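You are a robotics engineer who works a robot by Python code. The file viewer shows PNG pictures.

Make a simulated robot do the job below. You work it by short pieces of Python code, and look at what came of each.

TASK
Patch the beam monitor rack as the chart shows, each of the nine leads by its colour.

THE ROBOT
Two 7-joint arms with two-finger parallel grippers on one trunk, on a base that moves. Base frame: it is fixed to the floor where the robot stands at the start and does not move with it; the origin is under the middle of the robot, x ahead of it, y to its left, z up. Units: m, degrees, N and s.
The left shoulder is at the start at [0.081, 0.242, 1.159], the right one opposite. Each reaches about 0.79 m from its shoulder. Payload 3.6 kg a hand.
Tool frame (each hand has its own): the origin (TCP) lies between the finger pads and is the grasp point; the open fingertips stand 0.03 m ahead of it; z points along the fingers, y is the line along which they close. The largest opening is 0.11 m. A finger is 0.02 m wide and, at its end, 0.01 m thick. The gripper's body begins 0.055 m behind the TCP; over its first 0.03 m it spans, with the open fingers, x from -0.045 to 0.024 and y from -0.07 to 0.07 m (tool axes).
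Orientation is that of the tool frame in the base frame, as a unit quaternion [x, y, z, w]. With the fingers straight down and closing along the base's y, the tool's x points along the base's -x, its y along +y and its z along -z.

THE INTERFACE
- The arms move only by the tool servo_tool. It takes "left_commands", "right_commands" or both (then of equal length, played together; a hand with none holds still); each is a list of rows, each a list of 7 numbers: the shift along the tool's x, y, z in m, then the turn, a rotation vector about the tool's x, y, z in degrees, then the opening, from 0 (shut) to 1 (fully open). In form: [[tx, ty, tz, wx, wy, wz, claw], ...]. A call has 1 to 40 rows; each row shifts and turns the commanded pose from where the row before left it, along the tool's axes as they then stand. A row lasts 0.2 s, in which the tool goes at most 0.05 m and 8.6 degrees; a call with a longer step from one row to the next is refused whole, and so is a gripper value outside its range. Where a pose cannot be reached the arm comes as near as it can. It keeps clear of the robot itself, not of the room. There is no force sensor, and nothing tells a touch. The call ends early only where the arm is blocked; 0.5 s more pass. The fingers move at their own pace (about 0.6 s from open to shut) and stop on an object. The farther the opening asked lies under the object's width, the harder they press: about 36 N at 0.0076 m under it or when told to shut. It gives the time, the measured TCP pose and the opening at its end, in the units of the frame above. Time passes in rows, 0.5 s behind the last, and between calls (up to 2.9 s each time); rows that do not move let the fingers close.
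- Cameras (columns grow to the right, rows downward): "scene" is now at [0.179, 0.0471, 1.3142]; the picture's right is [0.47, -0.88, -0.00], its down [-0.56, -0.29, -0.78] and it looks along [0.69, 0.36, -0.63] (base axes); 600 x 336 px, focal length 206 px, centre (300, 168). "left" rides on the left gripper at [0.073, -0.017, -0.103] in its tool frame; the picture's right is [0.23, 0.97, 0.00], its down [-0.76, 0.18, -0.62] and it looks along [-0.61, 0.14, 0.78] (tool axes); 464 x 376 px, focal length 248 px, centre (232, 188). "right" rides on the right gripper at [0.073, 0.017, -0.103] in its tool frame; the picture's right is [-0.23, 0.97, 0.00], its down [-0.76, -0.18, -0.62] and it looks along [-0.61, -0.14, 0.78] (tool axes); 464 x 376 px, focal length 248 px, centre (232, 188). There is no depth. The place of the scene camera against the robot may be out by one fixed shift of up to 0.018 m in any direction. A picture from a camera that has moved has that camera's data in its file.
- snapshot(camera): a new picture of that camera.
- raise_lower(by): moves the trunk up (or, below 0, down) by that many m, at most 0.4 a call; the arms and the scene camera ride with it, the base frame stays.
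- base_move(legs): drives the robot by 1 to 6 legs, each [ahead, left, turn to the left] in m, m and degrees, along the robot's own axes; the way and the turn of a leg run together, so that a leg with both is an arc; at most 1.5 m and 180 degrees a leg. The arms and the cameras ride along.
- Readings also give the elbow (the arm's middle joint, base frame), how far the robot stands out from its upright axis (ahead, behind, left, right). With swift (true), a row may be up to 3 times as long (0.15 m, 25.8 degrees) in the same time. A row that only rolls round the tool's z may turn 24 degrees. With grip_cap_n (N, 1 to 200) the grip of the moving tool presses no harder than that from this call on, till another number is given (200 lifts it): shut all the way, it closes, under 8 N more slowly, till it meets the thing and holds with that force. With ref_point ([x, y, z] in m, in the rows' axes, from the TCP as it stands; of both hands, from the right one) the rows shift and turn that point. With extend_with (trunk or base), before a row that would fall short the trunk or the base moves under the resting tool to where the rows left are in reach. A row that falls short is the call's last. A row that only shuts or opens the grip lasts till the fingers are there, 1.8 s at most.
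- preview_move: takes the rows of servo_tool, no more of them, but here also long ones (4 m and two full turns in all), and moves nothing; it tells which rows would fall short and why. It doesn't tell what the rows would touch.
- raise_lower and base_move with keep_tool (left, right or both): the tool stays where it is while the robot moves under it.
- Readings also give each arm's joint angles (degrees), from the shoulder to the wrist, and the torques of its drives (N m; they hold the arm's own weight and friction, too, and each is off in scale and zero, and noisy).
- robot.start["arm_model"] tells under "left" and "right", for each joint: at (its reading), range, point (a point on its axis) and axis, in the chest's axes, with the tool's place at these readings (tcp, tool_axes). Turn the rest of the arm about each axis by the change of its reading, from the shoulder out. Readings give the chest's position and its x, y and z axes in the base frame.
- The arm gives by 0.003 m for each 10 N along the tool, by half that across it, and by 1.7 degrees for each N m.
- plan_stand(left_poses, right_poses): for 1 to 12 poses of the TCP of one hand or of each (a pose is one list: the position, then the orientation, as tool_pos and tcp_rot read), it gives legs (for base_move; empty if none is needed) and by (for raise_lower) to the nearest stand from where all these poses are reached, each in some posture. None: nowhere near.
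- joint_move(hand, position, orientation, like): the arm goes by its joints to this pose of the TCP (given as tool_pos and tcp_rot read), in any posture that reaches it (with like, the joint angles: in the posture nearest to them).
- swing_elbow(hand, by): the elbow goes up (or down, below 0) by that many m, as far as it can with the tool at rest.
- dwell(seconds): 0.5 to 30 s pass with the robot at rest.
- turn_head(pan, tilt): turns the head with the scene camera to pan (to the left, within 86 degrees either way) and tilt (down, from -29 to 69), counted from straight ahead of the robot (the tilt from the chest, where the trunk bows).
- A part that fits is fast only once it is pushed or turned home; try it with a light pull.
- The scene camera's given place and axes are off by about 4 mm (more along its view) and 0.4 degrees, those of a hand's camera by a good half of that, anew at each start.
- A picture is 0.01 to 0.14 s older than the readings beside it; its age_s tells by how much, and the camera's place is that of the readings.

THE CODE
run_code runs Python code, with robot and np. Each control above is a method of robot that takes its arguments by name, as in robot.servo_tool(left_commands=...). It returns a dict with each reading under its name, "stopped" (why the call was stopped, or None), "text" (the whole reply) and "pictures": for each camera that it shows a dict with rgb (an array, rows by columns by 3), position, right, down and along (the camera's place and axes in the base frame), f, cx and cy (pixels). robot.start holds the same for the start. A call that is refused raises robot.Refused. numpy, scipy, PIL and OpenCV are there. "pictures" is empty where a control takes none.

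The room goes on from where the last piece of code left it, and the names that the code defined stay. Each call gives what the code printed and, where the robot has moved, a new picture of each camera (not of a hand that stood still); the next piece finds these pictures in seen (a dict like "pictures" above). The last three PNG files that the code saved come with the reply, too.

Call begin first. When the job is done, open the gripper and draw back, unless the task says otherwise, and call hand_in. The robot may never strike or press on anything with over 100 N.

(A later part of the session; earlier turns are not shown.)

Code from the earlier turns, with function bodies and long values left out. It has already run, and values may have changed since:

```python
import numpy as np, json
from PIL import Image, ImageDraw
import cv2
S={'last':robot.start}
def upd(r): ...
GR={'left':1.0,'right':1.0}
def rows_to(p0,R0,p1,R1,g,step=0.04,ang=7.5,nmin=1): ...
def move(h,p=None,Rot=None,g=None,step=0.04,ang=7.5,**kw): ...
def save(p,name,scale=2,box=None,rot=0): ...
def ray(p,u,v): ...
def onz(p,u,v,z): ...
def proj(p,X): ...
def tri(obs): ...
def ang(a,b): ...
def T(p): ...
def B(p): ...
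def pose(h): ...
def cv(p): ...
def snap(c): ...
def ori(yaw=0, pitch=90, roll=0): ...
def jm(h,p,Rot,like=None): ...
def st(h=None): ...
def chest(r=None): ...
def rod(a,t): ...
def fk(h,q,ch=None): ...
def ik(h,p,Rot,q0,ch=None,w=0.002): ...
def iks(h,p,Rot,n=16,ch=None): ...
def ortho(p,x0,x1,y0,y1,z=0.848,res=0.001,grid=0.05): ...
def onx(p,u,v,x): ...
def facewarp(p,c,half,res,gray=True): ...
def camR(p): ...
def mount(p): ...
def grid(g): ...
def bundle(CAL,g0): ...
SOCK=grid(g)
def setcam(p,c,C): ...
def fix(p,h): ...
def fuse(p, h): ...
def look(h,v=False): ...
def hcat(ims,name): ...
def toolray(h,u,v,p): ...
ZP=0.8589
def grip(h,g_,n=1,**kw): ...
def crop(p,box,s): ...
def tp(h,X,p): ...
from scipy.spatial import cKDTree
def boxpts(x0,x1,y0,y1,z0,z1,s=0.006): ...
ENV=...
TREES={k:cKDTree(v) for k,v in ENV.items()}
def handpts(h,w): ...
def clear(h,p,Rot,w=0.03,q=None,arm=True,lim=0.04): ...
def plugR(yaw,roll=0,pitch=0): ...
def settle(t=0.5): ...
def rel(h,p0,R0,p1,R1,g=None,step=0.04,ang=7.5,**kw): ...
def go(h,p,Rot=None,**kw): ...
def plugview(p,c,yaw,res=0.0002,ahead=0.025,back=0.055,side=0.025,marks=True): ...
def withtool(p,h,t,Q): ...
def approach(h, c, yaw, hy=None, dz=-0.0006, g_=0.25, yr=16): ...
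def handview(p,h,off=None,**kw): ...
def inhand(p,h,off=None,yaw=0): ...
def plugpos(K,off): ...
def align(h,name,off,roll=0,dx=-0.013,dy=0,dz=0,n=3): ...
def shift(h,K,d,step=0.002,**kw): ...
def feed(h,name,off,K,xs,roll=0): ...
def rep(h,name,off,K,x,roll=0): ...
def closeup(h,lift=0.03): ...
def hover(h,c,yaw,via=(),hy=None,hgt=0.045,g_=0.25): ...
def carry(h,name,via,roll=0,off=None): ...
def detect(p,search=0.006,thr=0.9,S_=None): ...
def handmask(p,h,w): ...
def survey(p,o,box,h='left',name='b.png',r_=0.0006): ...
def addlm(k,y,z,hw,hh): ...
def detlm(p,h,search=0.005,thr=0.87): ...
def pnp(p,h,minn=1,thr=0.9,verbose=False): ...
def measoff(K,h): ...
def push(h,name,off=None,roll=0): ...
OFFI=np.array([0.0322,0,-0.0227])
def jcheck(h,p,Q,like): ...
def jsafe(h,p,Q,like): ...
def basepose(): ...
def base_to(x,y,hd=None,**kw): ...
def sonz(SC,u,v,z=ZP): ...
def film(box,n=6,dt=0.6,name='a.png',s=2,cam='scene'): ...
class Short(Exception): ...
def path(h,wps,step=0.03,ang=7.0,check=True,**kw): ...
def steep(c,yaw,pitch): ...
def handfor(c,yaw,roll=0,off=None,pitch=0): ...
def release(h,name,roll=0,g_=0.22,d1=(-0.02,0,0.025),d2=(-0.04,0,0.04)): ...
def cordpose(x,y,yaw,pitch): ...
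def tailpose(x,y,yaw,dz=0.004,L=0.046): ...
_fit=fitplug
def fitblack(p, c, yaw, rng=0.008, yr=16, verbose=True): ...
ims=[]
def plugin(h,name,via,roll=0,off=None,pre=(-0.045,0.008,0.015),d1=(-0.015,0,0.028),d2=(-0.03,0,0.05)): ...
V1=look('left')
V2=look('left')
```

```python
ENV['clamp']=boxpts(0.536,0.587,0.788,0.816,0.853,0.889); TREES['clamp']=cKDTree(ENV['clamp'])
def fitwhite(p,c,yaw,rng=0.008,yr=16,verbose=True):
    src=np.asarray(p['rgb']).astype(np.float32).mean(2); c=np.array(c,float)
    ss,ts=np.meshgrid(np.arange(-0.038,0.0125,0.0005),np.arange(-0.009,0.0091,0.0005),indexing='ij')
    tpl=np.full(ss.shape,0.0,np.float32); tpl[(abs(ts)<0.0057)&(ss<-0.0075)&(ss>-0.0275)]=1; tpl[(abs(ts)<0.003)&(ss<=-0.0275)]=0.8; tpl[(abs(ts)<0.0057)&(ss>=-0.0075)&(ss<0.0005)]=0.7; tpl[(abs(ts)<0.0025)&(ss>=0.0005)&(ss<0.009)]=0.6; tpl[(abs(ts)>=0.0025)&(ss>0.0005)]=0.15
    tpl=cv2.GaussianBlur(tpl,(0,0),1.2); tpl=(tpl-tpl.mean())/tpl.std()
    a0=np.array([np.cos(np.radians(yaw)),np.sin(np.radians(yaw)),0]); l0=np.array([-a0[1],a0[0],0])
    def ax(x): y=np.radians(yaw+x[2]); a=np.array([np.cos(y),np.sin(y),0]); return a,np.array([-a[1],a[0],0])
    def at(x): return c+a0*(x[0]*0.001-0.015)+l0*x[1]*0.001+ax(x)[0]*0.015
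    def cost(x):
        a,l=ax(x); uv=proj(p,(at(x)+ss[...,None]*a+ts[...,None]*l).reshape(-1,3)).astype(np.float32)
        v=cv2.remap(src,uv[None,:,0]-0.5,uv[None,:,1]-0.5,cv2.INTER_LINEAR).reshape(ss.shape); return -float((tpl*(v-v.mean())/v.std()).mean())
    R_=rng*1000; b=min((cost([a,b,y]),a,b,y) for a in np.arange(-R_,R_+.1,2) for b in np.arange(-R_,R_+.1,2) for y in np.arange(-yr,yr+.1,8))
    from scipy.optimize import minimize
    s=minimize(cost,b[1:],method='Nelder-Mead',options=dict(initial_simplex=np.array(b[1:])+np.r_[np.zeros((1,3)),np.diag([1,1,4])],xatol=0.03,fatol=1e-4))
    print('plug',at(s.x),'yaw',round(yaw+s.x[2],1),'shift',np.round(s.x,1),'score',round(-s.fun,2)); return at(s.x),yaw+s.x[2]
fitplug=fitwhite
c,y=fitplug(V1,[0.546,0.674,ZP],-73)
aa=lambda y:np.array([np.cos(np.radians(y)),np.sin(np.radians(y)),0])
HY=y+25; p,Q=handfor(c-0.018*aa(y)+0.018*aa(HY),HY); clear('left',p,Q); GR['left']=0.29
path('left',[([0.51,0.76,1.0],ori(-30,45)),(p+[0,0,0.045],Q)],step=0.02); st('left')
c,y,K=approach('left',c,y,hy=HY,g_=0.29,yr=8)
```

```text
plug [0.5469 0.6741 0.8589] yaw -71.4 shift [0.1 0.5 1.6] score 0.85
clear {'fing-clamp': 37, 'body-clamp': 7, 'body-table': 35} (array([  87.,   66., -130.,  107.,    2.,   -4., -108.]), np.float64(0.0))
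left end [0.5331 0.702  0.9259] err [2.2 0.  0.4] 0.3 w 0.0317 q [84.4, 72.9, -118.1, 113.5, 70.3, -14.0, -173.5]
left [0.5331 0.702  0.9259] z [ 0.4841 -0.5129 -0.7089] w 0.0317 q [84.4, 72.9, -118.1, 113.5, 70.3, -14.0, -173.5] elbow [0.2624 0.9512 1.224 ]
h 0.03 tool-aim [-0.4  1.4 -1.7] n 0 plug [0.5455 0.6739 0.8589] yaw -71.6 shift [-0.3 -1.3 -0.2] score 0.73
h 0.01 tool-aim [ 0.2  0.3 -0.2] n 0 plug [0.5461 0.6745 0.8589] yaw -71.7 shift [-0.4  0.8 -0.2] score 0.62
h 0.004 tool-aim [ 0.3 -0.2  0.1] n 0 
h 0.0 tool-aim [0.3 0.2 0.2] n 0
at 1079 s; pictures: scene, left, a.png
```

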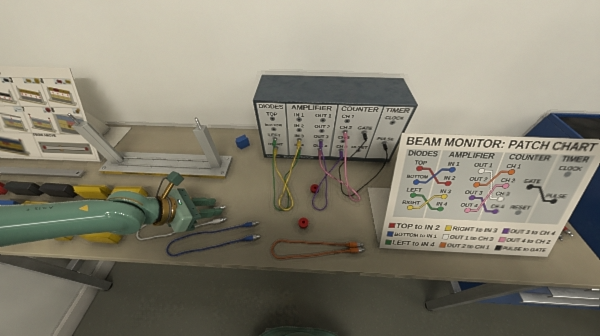

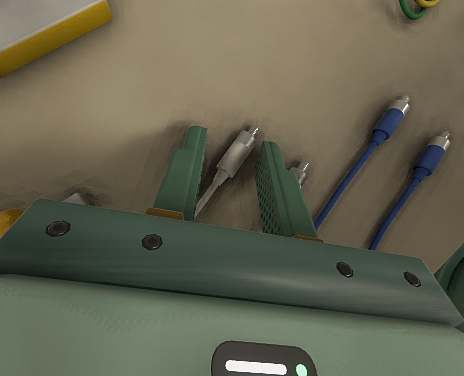

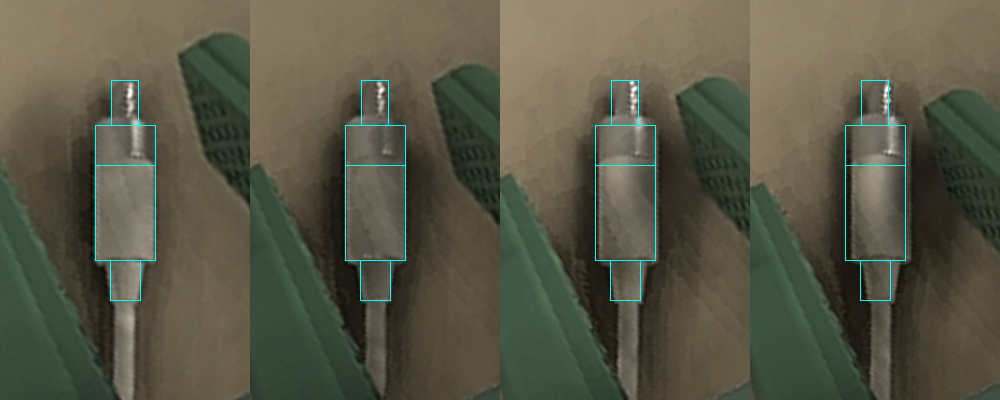

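```python
for g_ in (0.24,0.2,0.16): grip('left',g_)
K=closeup('left'); off=measoff(K,'left')
```

```text
width 0.0106 grasp z 0.8802423405969454 0.8811923405969454
in-hand shift mm 1.4 edge 0.119
at 1085 s; pictures: scene, left, b.png
```

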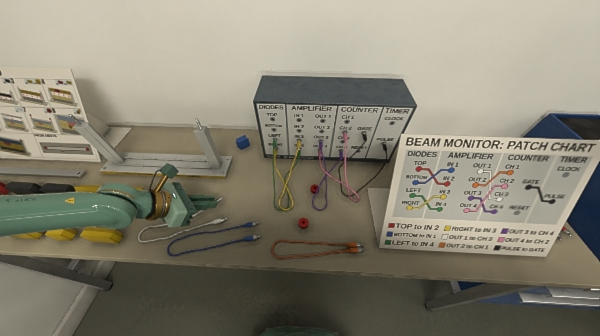

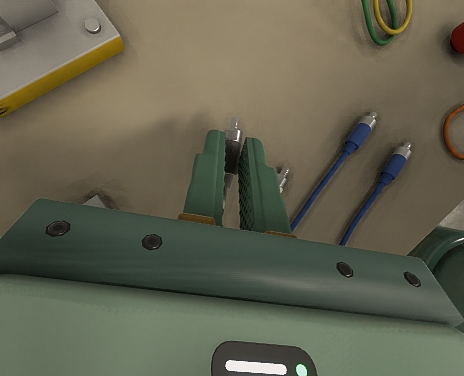

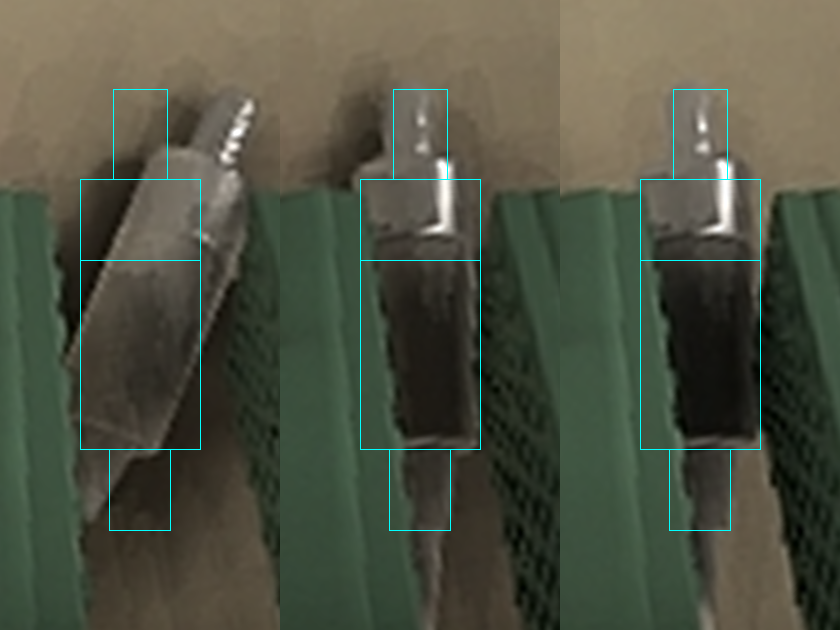

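```python
ROLL=-35; fitplug=_fit
path('left',[([0.53,0.64,0.98],ori(-45,45)),([0.55,0.55,1.04],ori(-35,45)),([0.60,0.46,1.06],ori(-20,45)),handfor([0.695,0.375,1.0],0,ROLL,off=off)],step=0.01,ang=3); settle(); K=look('left',True); measoff(K,'left')
im=crop(K,(100,0,400,240),3); d=ImageDraw.Draw(im)
for X in ([0,0,0],[-0.036,0,0],[-0.07,0,0]):
    u,v=(proj(K,SOCK['CH3']+X)-[100,0])*3; d.ellipse([u-4,v-4,u+4,v+4],outline='cyan')
im.save('a.png')
```

```text
left end [0.66   0.3863 1.0197] err [-1.4 -1.7  1.1] 0.3 w 0.0105 q [73.8, 18.8, -88.0, 95.8, 39.4, -63.7, -54.0]
pnp n 5 21 dt [0.3 0.3 0.8] dr [-0.05 -0.17 -0.02] med 0.02
in-hand shift mm 1.4 edge 0.046
at 1096 s; pictures: scene, left, a.png
```

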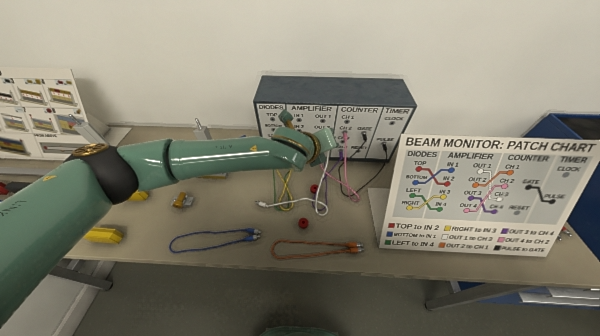

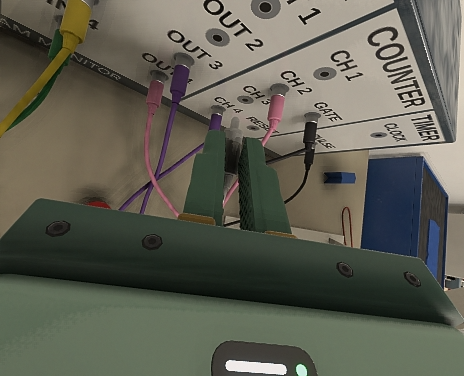

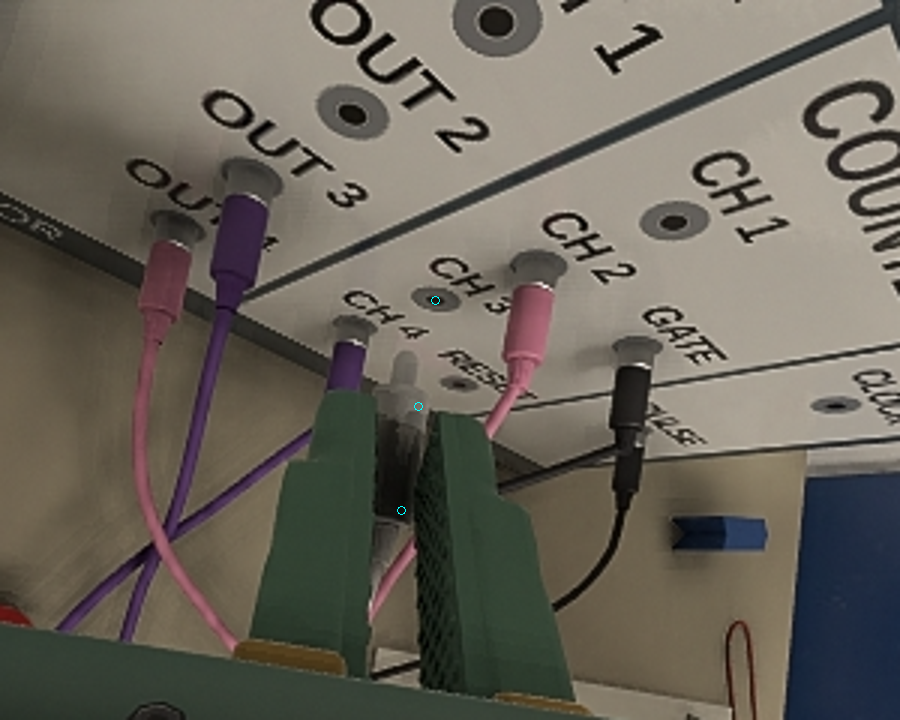

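```python
ROLL=-42; off=off+[0,0.0004,0]
path('left',[handfor([0.725,0.35,0.965],0,ROLL,off=off),handfor(SOCK['CH3']+[-0.018,0,0],0,ROLL,off=off)],step=0.006,ang=3); settle()
K=align('left','CH3',off,ROLL); hcat([inhand(K,'left',off),crop(K,(160,50,320,200),4)],'c.png')
K,ok=push('left','CH3',off,ROLL)
if ok: K=release('left','CH3',ROLL,g_=0.18,d1=(-0.01,0,0.03),d2=(-0.03,0,0.05))
```

```text
left end [0.7053 0.3313 0.9619] err [ 1.  -0.5 -0.5] 0.3 w 0.0105 q [68.1, 6.2, -88.0, 70.2, 27.2, -42.3, -56.9]
aligned [-12.83   0.25  -0.06] n 11 ang 0.35
seat 0.06 pull moved 0.08
-10.0>(-10.6 -0.2 -0.1)n9 -8.0>(-8.4 -0.4 0.8)n10 -6.0>(-7.8 -0.0 0.8)n9 -4.0>(-6.4 0.1 0.4)n8 -2.0>(-5.6 0.1 0.4)n9 0.0>(-4.6 0.0 0.3)n8 2.0>(-4.4 -0.0 0.2)n8 4.0>(-3.5 -0.8 -0.6)n8 6.0>(0.0 -0.6 -0.4)n8 8.0>(0.1 -0.6 -0.4)n8 0.1>(0.1 -0.5 -0.3)n8 -1.7>(-0.0 -0.4 -0.3)n7 2.7>(-0.1 -0.4 -0.3)n8 0.4>(-0.1 -0.4 -0.3)n7
CH3 OK
at 1126 s; pictures: scene, left, c.png, a.png, b.png
```

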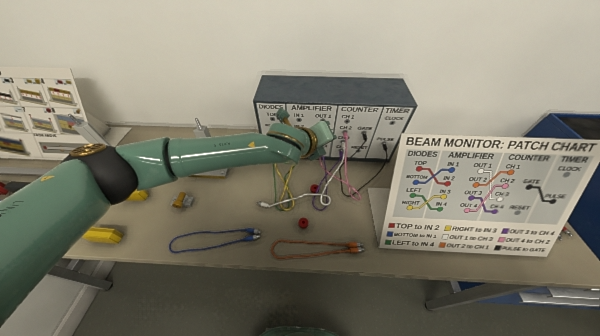

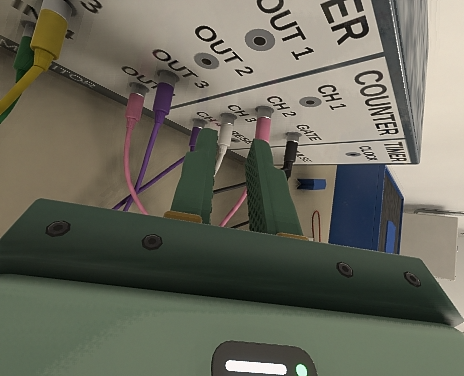

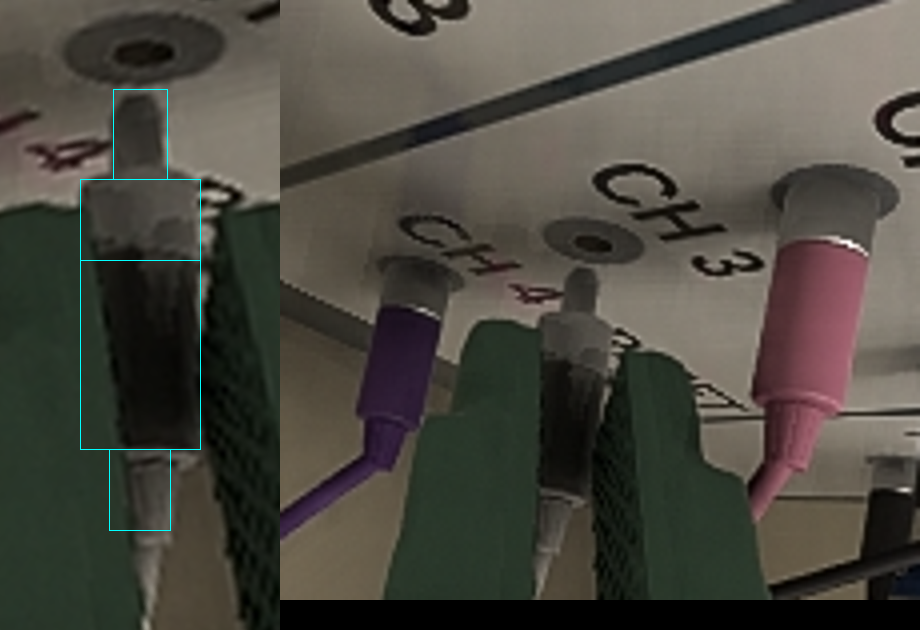

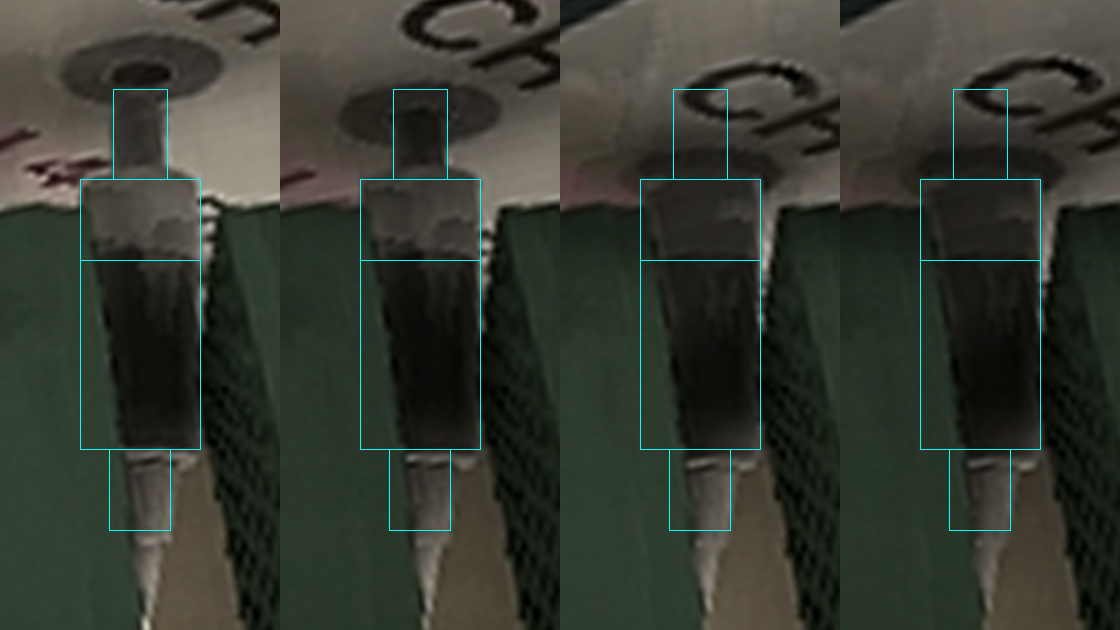

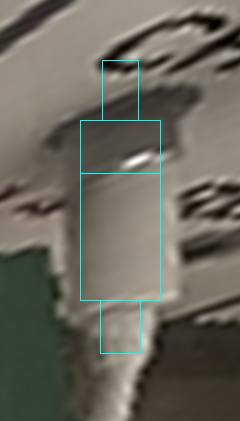

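```python
GR['left']=0.9
path('left',[([0.60,0.45,1.08],ori(0,45)),([0.52,0.50,1.02],ori(20,50))]); settle(); K=look('left',True); ortho(K,0.44,0.68,0.33,0.65,ZP,0.0004).save('a.png')
```

```text
left end [0.5211 0.499  1.0205] err [ 1.1 -1.   0.5] 0.3 w 0.0988 q [92.6, 17.9, -107.1, 122.3, 90.2, -125.5, -8.7]
at 1129 s; pictures: scene, left, a.png
```

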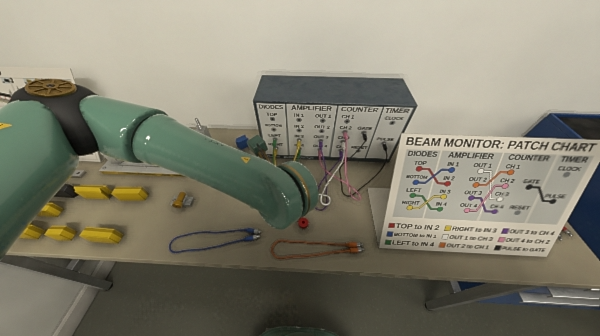

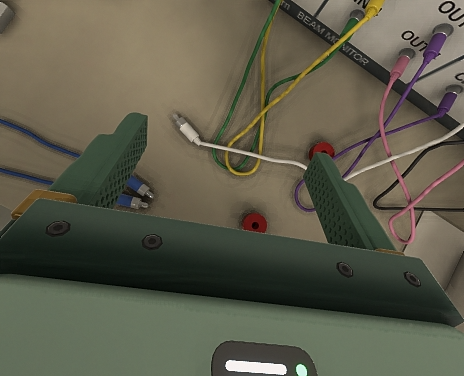

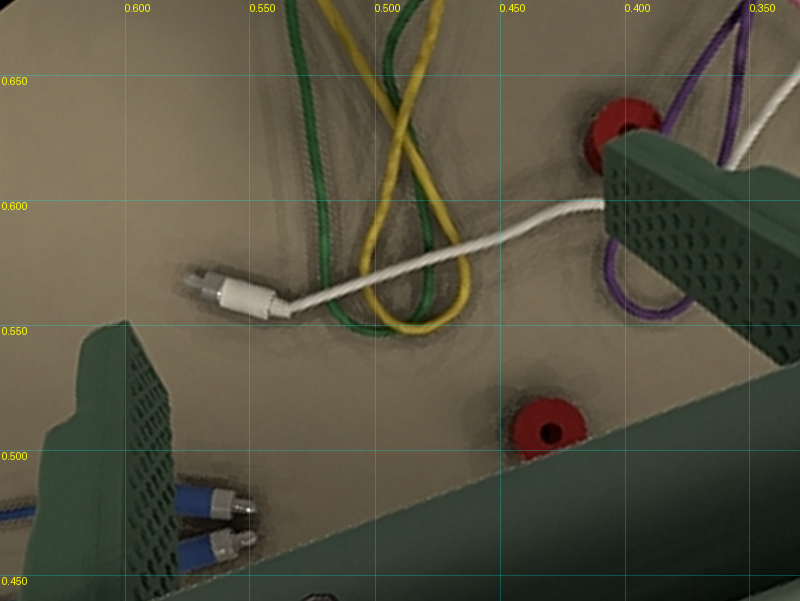

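```python
fitplug=fitwhite
c,y=fitplug(K,[0.566,0.569,ZP],72)
c,y=hover('left',c,y,g_=0.22,via=[([0.54,0.52,1.0],ori(50,45))])
c,y,K=approach('left',c,y,g_=0.22,yr=8); fitplug=_fit
K=closeup('left'); off=measoff(K,'left')
```

```text
plug [0.5658 0.5686 0.8589] yaw 73.5 shift [-0.4 -0.3  1.5] score 0.88
clear {'body-spools': 28, 'body-table': 35} (array([  75.,    3., -111.,   76.,  104., -133.,   23.]), np.float64(0.0))
left end [0.5539 0.537  0.9247] err [-2.6 -0.  -0.8] 0.5 w 0.0238 q [88.7, 1.5, -120.9, 82.7, 115.2, -125.9, 24.3]
plug [0.5662 0.5702 0.8589] yaw 73.6 shift [1.6 0.1 0.1] score 0.88
h 0.03 tool-aim [-0.4  0.8  0.1] n 0 plug [0.5651 0.5688 0.8589] yaw 73.6 shift [-1.7  0.7  0.1] score 0.81
h 0.01 tool-aim [ 1.  -0.   0.7] n 0 plug [0.5653 0.5689 0.8589] yaw 73.7 shift [ 0.2 -0.2  0.1] score 0.5
h 0.004 tool-aim [ 0.4 -0.4 -0.3] n 0 
h 0.0 tool-aim [-0.1 -0.4  0.4] n 0 
width 0.0105 grasp z 0.8808301952146641 0.8814301952146641
in-hand shift mm -0.9 edge 0.025
at 1140 s; pictures: scene, left, a.png, b.png
```

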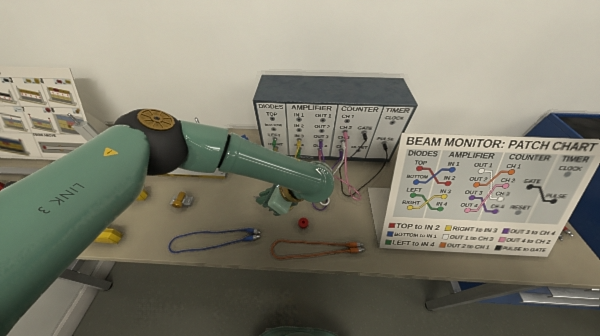

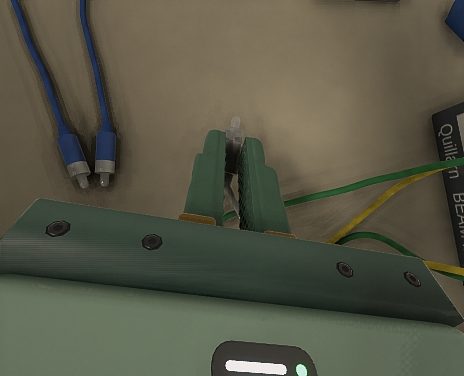

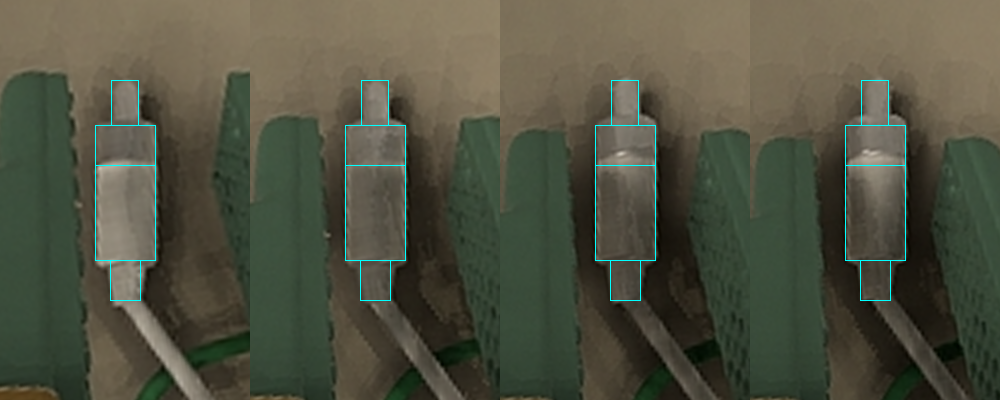

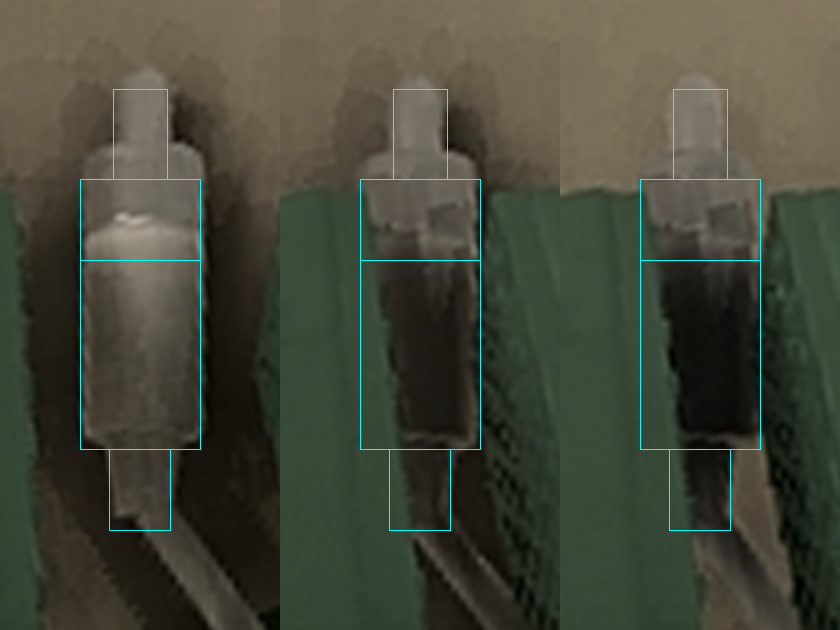

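```python
off=OFFI+[0.0014,0,-0.0004]
path('left',[([0.54,0.52,0.99],ori(60,48)),([0.51,0.50,1.08],ori(40,55)),([0.50,0.49,1.17],ori(25,60))],step=0.008,ang=3); settle()
path('left',[([0.58,0.42,1.16],ori(5,50)),handfor(SOCK['OUT1']+[-0.05,0,0.02],0,0,off=off),handfor(SOCK['OUT1']+[-0.022,0,0],0,0,off=off)],step=0.012,ang=4); settle()
K=align('left','OUT1',off); hcat([inhand(K,'left',off)],'c.png')
K,ok=push('left','OUT1',off)
if ok: K=release('left','OUT1')
```

```text
left end [0.501  0.4914 1.1694] err [ 1.   1.4 -0.6] 0.4 w 0.0105 q [111.0, 19.4, -90.6, 121.4, 128.0, -130.3, -8.4]
left end [0.6996 0.3866 1.0466] err [-0.5 -1.3 -1.8] 0.4 w 0.0105 q [79.3, 3.4, -83.3, 77.6, 58.6, -95.1, -75.4]
aligned [-12.19   0.38  -0.08] n 20 ang 0.47
seat -0.28 pull moved 0.11
-10.0>(-10.8 1.1 0.4)n19 -8.0>(-9.1 0.0 0.5)n19 -6.0>(-7.5 -0.0 0.6)n16 -4.0>(-6.3 -0.0 0.6)n15 -2.0>(-5.4 -0.0 0.6)n15 0.0>(-4.5 -0.1 0.6)n15 2.0>(-1.6 -0.2 0.7)n15 4.0>(-0.3 -0.2 0.7)n15 6.0>(-0.3 -0.2 0.7)n15 -0.3>(-0.3 -0.2 0.7)n15 -2.1>(-0.4 -0.1 0.7)n15 2.3>(-0.4 -0.1 0.7)n15 0.0>(-0.4 -0.1 0.7)n15
OUT1 OK
at 1178 s; pictures: scene, left, c.png, a.png, b.png
```

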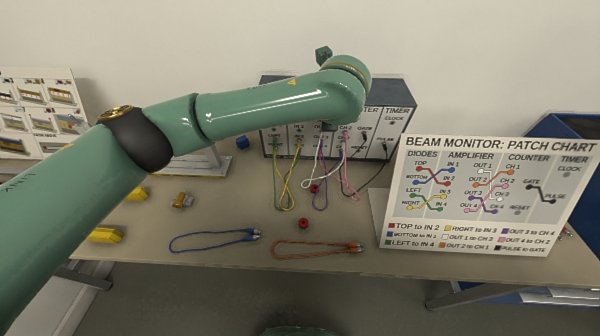

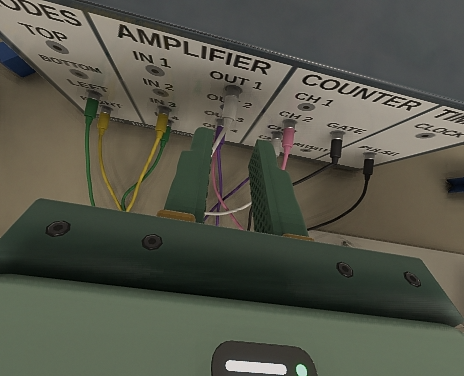

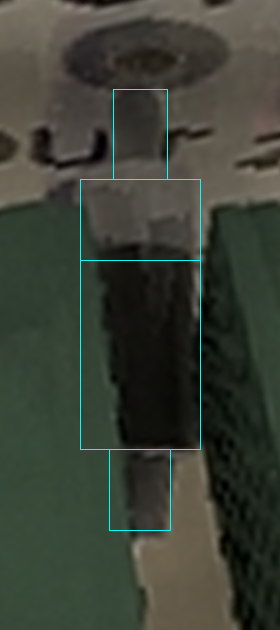

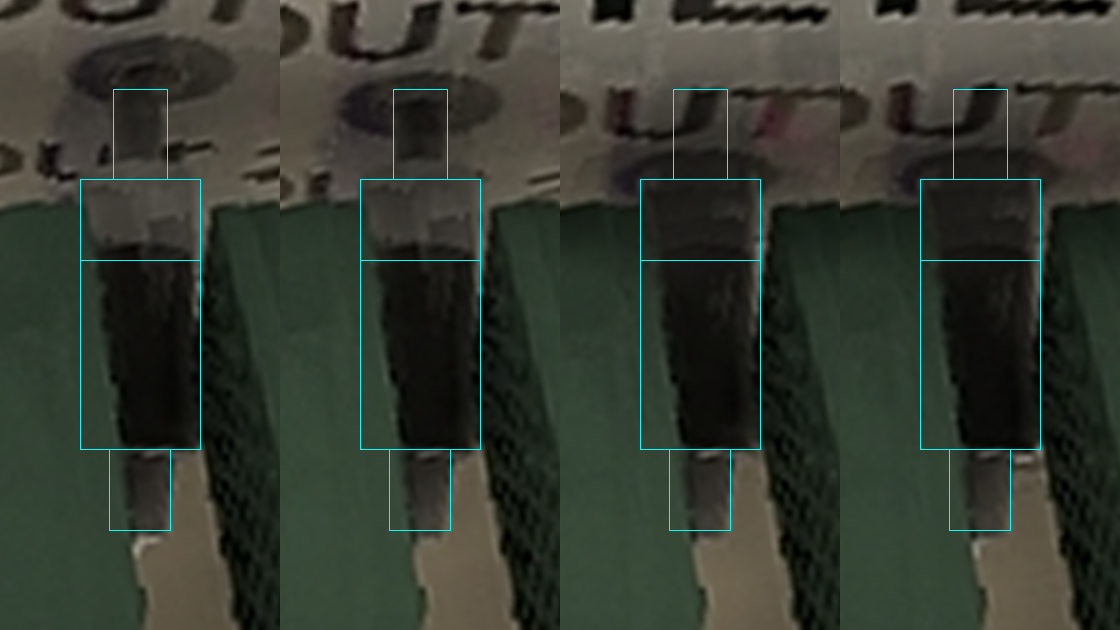

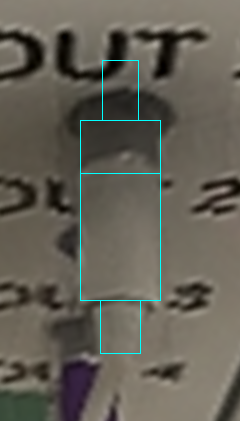

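```python
GR['left']=0.9
path('left',[([0.60,0.45,1.14],ori(0,50))]); base_to(0.10,0.32,0)
path('left',[([0.50,0.40,1.06],ori(-45,48)),([0.45,0.40,0.98],ori(-80,47))]); settle(); K=look('left'); ortho(K,0.38,0.54,0.24,0.48,0.856,0.0003,0.02).save('a.png')
```

```text
left end [0.602  0.4477 1.1422] err [ 2.  -2.3  2.2] 0.3 w 0.0994 q [87.0, 17.3, -76.7, 109.8, 89.4, -125.0, -53.5]
base (array([0.103 , 0.3206]), 0.10000000000000142) took 1.8 [0.529, 0.294, 0.367, 0.605]
left end [0.4502 0.4003 0.9804] err [0.2 0.3 0.4] 0.3 w 0.0994 q [69.8, 53.8, -92.4, 128.7, 79.0, -45.3, -173.2]
at 1184 s; pictures: scene, right, left, a.png
```

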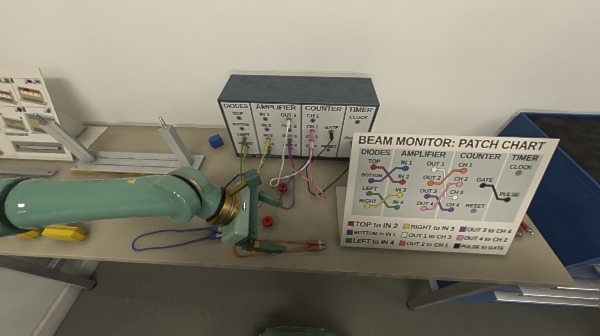

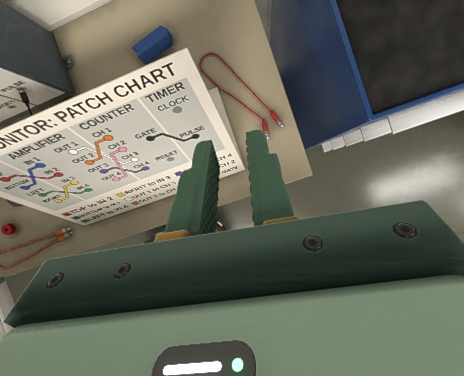

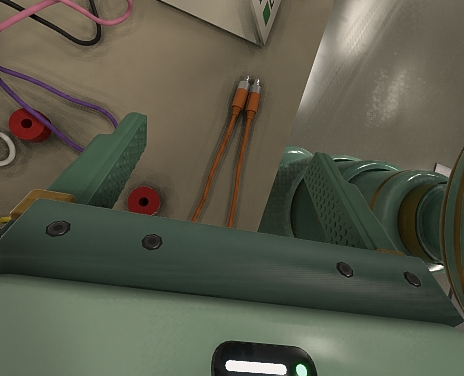

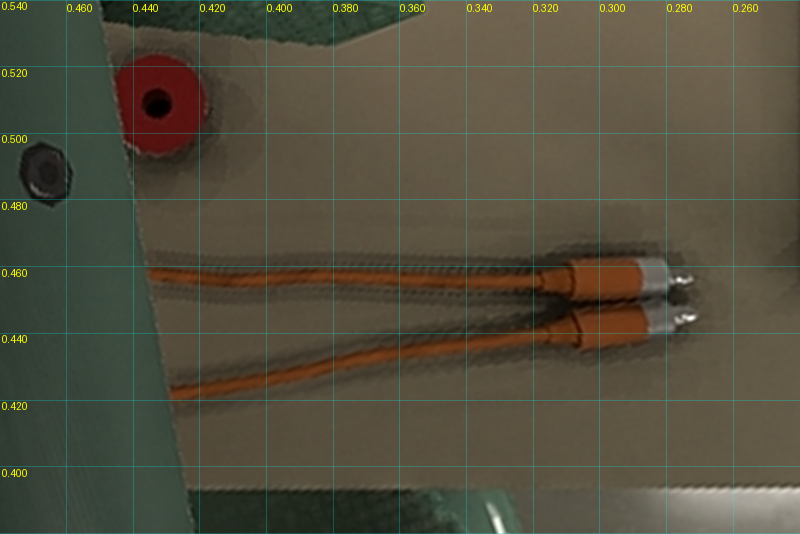

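```python
p,Q=cordpose(0.4565,0.357,-78,50); GR['left']=0.1
path('left',[(p+[0,0,0.04],Q),(p+[0,0,0.015],Q)],step=0.015,ang=3); settle(); K=look('left'); i1=crop(K,(140,20,340,220),2); st('left')
rel('left',*K['tool'],p,Q,step=0.005); settle(); print(grip('left',0.01,3)); K=look('left'); i2=crop(K,(140,20,340,220),2)
assert S['last']['left_width']>0.0015
p2,Q2=cordpose(0.485,0.362,-60,50)
path('left',[(p2+[0,0,0.002],Q2)],step=0.004,ang=2); settle(); grip('left',0.15,2); K=look('left'); K=shift('left',K,[0,0,0.05],step=0.015); GR['left']=0.3; grip('left',0.5); settle(); K=look('left')
hcat([i1,i2,ortho(K,0.40,0.56,0.24,0.40,ZP,0.0004,0.02)],'a.png')
```

```text
left end [0.4528 0.3688 0.8934] err [-0.9 -1.3 -1.9] 0.1 w 0.0114 q [60.2, 43.5, -94.7, 117.5, 63.7, -43.6, -167.0]
left [0.4525 0.3687 0.8938] z [ 0.1363 -0.6277 -0.7664] w 0.0114 q [60.1, 43.5, -94.6, 117.6, 63.6, -43.7, -166.9] elbow [0.3506 0.7549 1.1207]
0.0018
left end [0.4786 0.374  0.8848] err [0.3 0.4 2.5] 0.3 w 0.0017 q [50.7, 42.0, -86.4, 117.2, 47.1, -51.4, -142.3]
at 1196 s; pictures: scene, left, a.png
```

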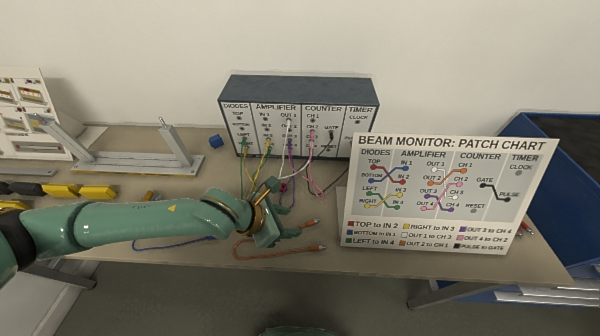

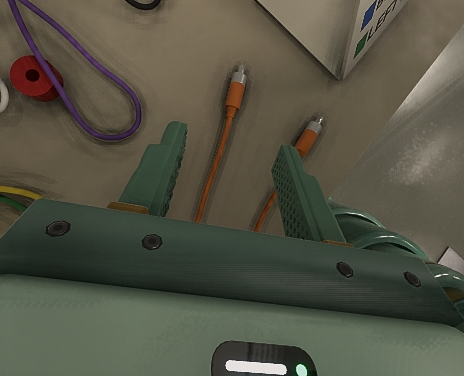

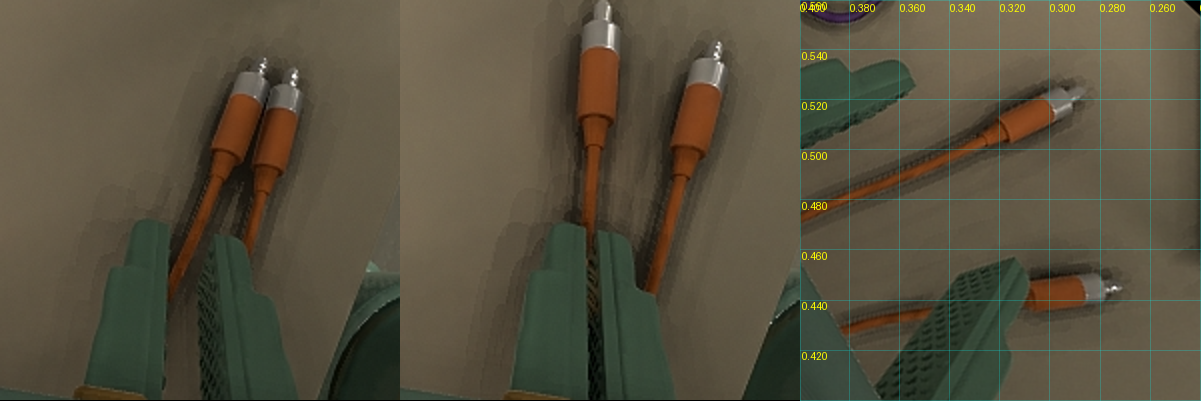

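```python
c,y=fitplug(K,[0.445,0.279,ZP],-82)
c,y=hover('left',c,y,hy=-76,g_=0.24)
c,y,K=approach('left',c,y,hy=-77,g_=0.24,yr=8)
K=closeup('left'); off=measoff(K,'left')
```

```text
plug [0.4456 0.2795 0.8589] yaw -80.7 shift [-0.4  0.3  1.3] score 0.38
clear {'body-spools': 24, 'body-table': 35} (array([  67.,   33., -109.,  114.,   38.,  -34., -140.]), np.float64(0.0))
left end [0.4351 0.3137 0.9264] err [-2.6  2.2  0.9] 0.2 w 0.0268 q [55.3, 37.2, -88.9, 121.9, 54.9, -50.0, -153.9]
plug [0.4443 0.2813 0.8589] yaw -82.5 shift [-2.  -0.4 -1.9] score 0.45
h 0.03 tool-aim [-1.6 -1.6 -2.2] n 0 plug [0.4435 0.2804 0.8589] yaw -83.1 shift [ 0.8 -0.8 -0.6] score 0.43
h 0.01 tool-aim [ 1.5 -0.7  1.1] n 0 plug [0.4431 0.2811 0.8589] yaw -82.4 shift [-0.7 -0.5  0.8] score 0.45
h 0.004 tool-aim [0.3 0.1 0.1] n 0 
h 0.0 tool-aim [ 0.2 -0.1  0.2] n 0 
width 0.0106 grasp z 0.8806443411291296 0.882134825343502
in-hand shift mm 2.2 edge 0.158
at 1207 s; pictures: scene, left, a.png, b.png
```

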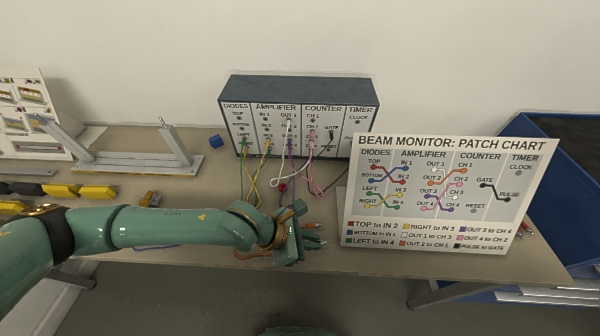

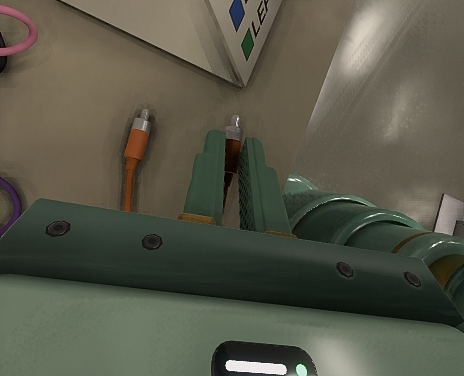

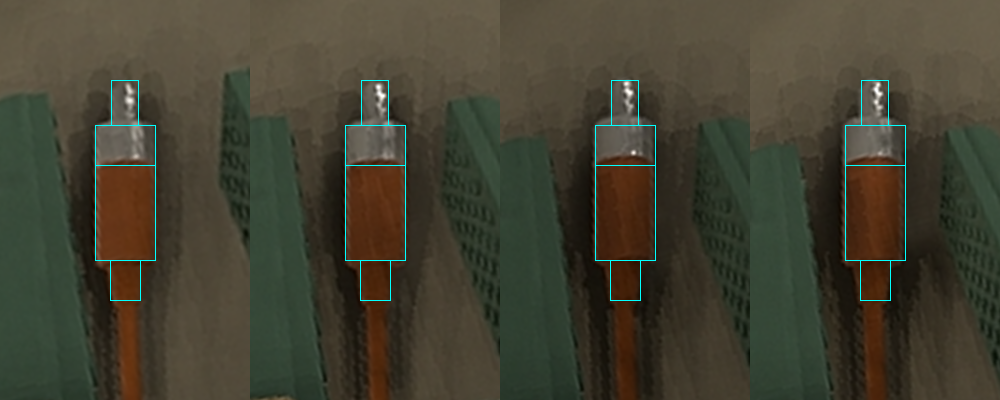

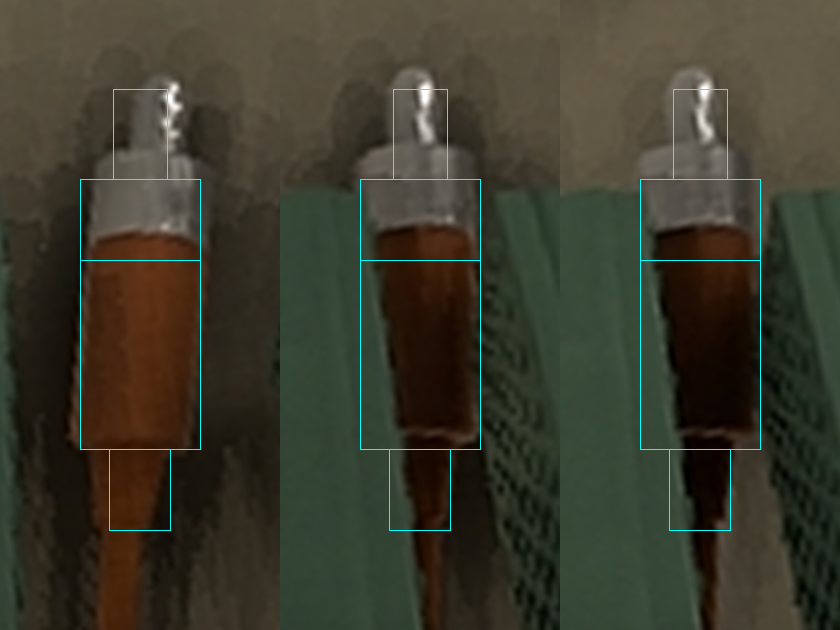

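```python
ims=[]
path('left',[([0.445,0.33,1.03],ori(-70,48)),([0.46,0.33,1.15],ori(-55,52))],step=0.008,ang=3); settle(); ims.append(crop(snap('scene'),(200,160,350,280),3))
path('left',[([0.485,0.32,1.28],ori(-40,52)),([0.50,0.32,1.39],ori(-25,50))],step=0.005,ang=2); settle(2); ims.append(crop(snap('scene'),(200,160,350,280),3))
hcat(ims,'a.png')
```

```text
left end [0.461  0.3323 1.1472] err [ 1.   2.3 -2.8] 0.3 w 0.0106 q [94.0, 33.8, -80.6, 136.0, 91.8, -84.5, -105.0]
left end [0.5017 0.3212 1.3913] err [1.7 1.2 1.3] 0.6 w 0.0106 q [133.6, 21.5, -77.8, 105.4, 128.4, -103.6, -82.5]
at 1228 s; pictures: scene, left, a.png
```

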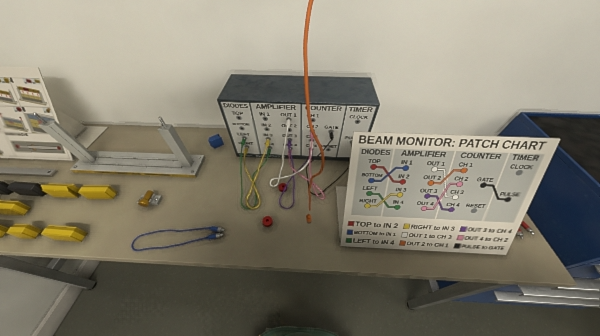

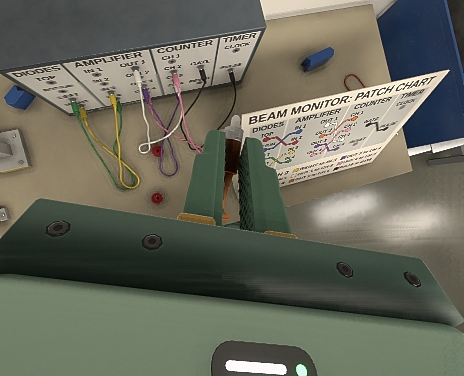

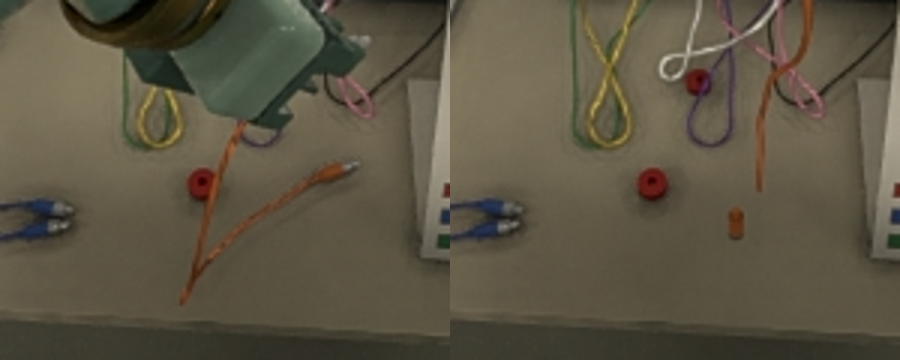

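```python
ims=[]
path('left',[([0.53,0.38,1.44],ori(-15,50)),([0.635,0.66,1.43],ori(0,50))],step=0.007,ang=2); settle(3)
path('left',[([0.635,0.66,1.32],ori(0,55))],step=0.005,ang=2); settle(1); ims.append(crop(snap('scene'),(140,130,300,270),3))
path('left',[([0.63,0.61,1.29],ori(0,55)),([0.63,0.53,1.21],ori(0,50))],step=0.006,ang=2); settle(); ims.append(crop(snap('scene'),(140,130,300,270),3))
hcat(ims,'a.png')
```

```text
left end [0.6335 0.6596 1.4318] err [-1.5 -0.4  1.8] 0.3 w 0.0106 q [129.2, 50.2, -79.0, 82.5, 125.8, -118.2, -108.8]
left end [0.6352 0.6581 1.3177] err [ 0.2 -1.9 -2.3] 0.2 w 0.0106 q [117.0, 58.3, -79.7, 97.1, 118.3, -109.0, -106.9]
left end [0.6306 0.5289 1.2099] err [ 0.6 -1.1 -0.1] 0.8 w 0.0106 q [107.6, 48.7, -86.9, 114.6, 96.7, -98.6, -82.6]
at 1259 s; pictures: scene, left, a.png
```

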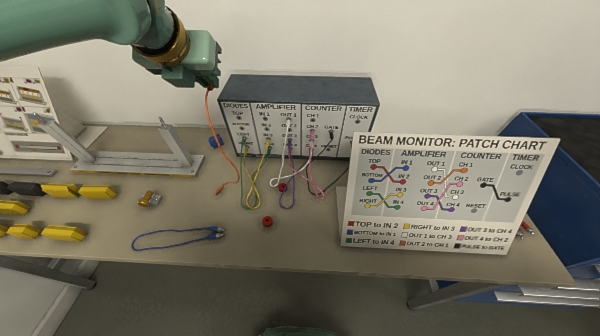

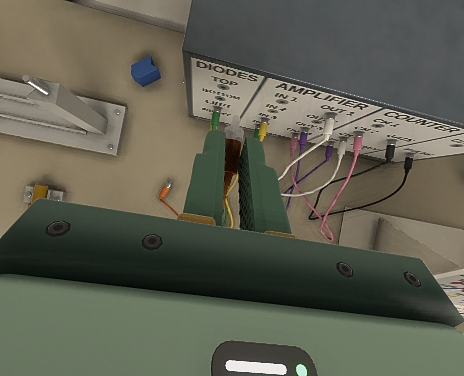

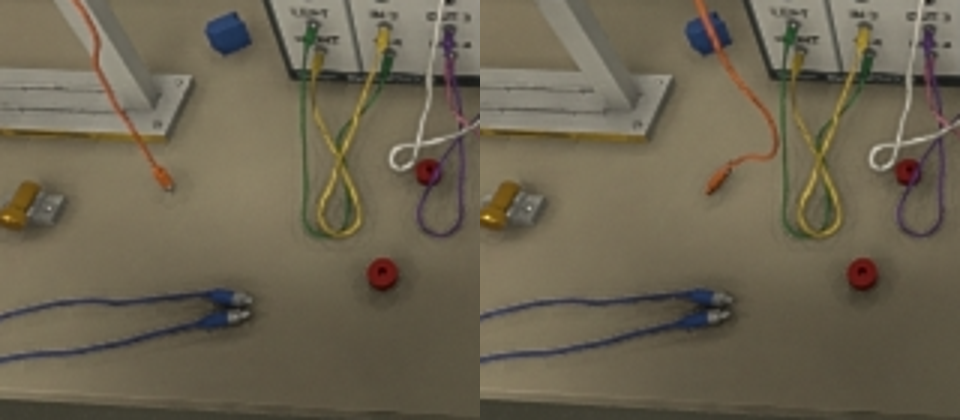

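```python
ROLL=-42
path('left',[([0.63,0.48,1.12],ori(0,45)),handfor([0.69,0.45,1.03],0,ROLL,off=off)],step=0.008,ang=3); settle(); K=look('left',True); measoff(K,'left')
im=crop(K,(120,20,420,240),3); d=ImageDraw.Draw(im)
for X in ([0,0,0],[-0.036,0,0],[-0.07,0,0]):
    u,v=(proj(K,SOCK['OUT2']+X)-[120,20])*3; d.ellipse([u-4,v-4,u+4,v+4],outline='cyan')
im.save('a.png')
```

```text
left end [0.655  0.466  1.0485] err [-0.6  0.8  1.6] 0.5 w 0.0106 q [71.5, 51.4, -82.0, 111.5, 44.6, -42.2, -70.3]
pnp n 5 18 dt [-0.6  0.5  0.4] dr [-0.11 -0.02  0.07] med 0.02
in-hand shift mm 2.2 edge 0.164
at 1266 s; pictures: scene, left, a.png
```

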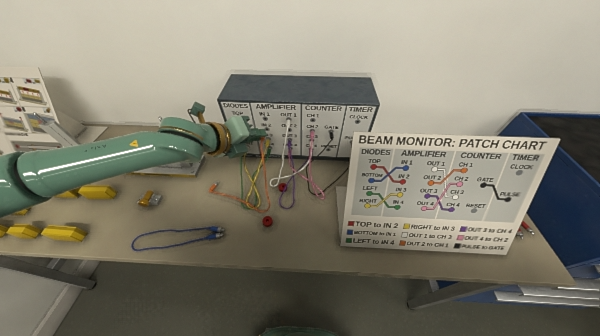

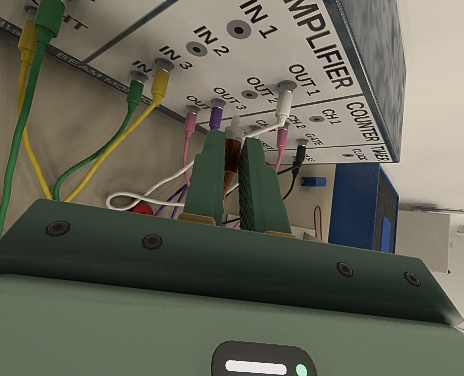

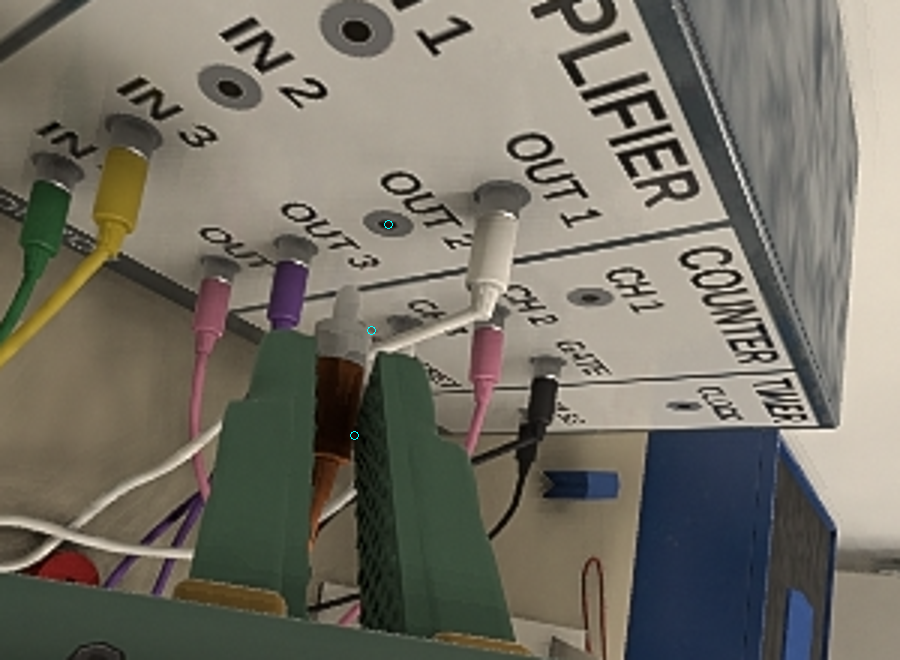

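```python
off=off+[0,0.0003,-0.0004]
path('left',[handfor([0.725,0.435,1.005],0,ROLL,off=off),handfor([0.737,0.42,0.997],0,ROLL,off=off),handfor(SOCK['OUT2']+[-0.017,0,0],0,ROLL,off=off)],step=0.005,ang=3); settle()
K=align('left','OUT2',off,ROLL); o1=measoff(K,'left'); hcat([inhand(K,'left',off),crop(K,(160,50,320,200),4)],'c.png')
```

```text
left end [0.7046 0.4027 1.0013] err [ 0.3 -0.5 -1.4] 0.1 w 0.0106 q [68.7, 35.3, -82.4, 93.6, 39.6, -39.2, -71.2]
aligned [-12.92   0.55  -0.81] n 18 ang 0.72
in-hand shift mm 2.2 edge 0.166
at 1274 s; pictures: scene, left, c.png
```

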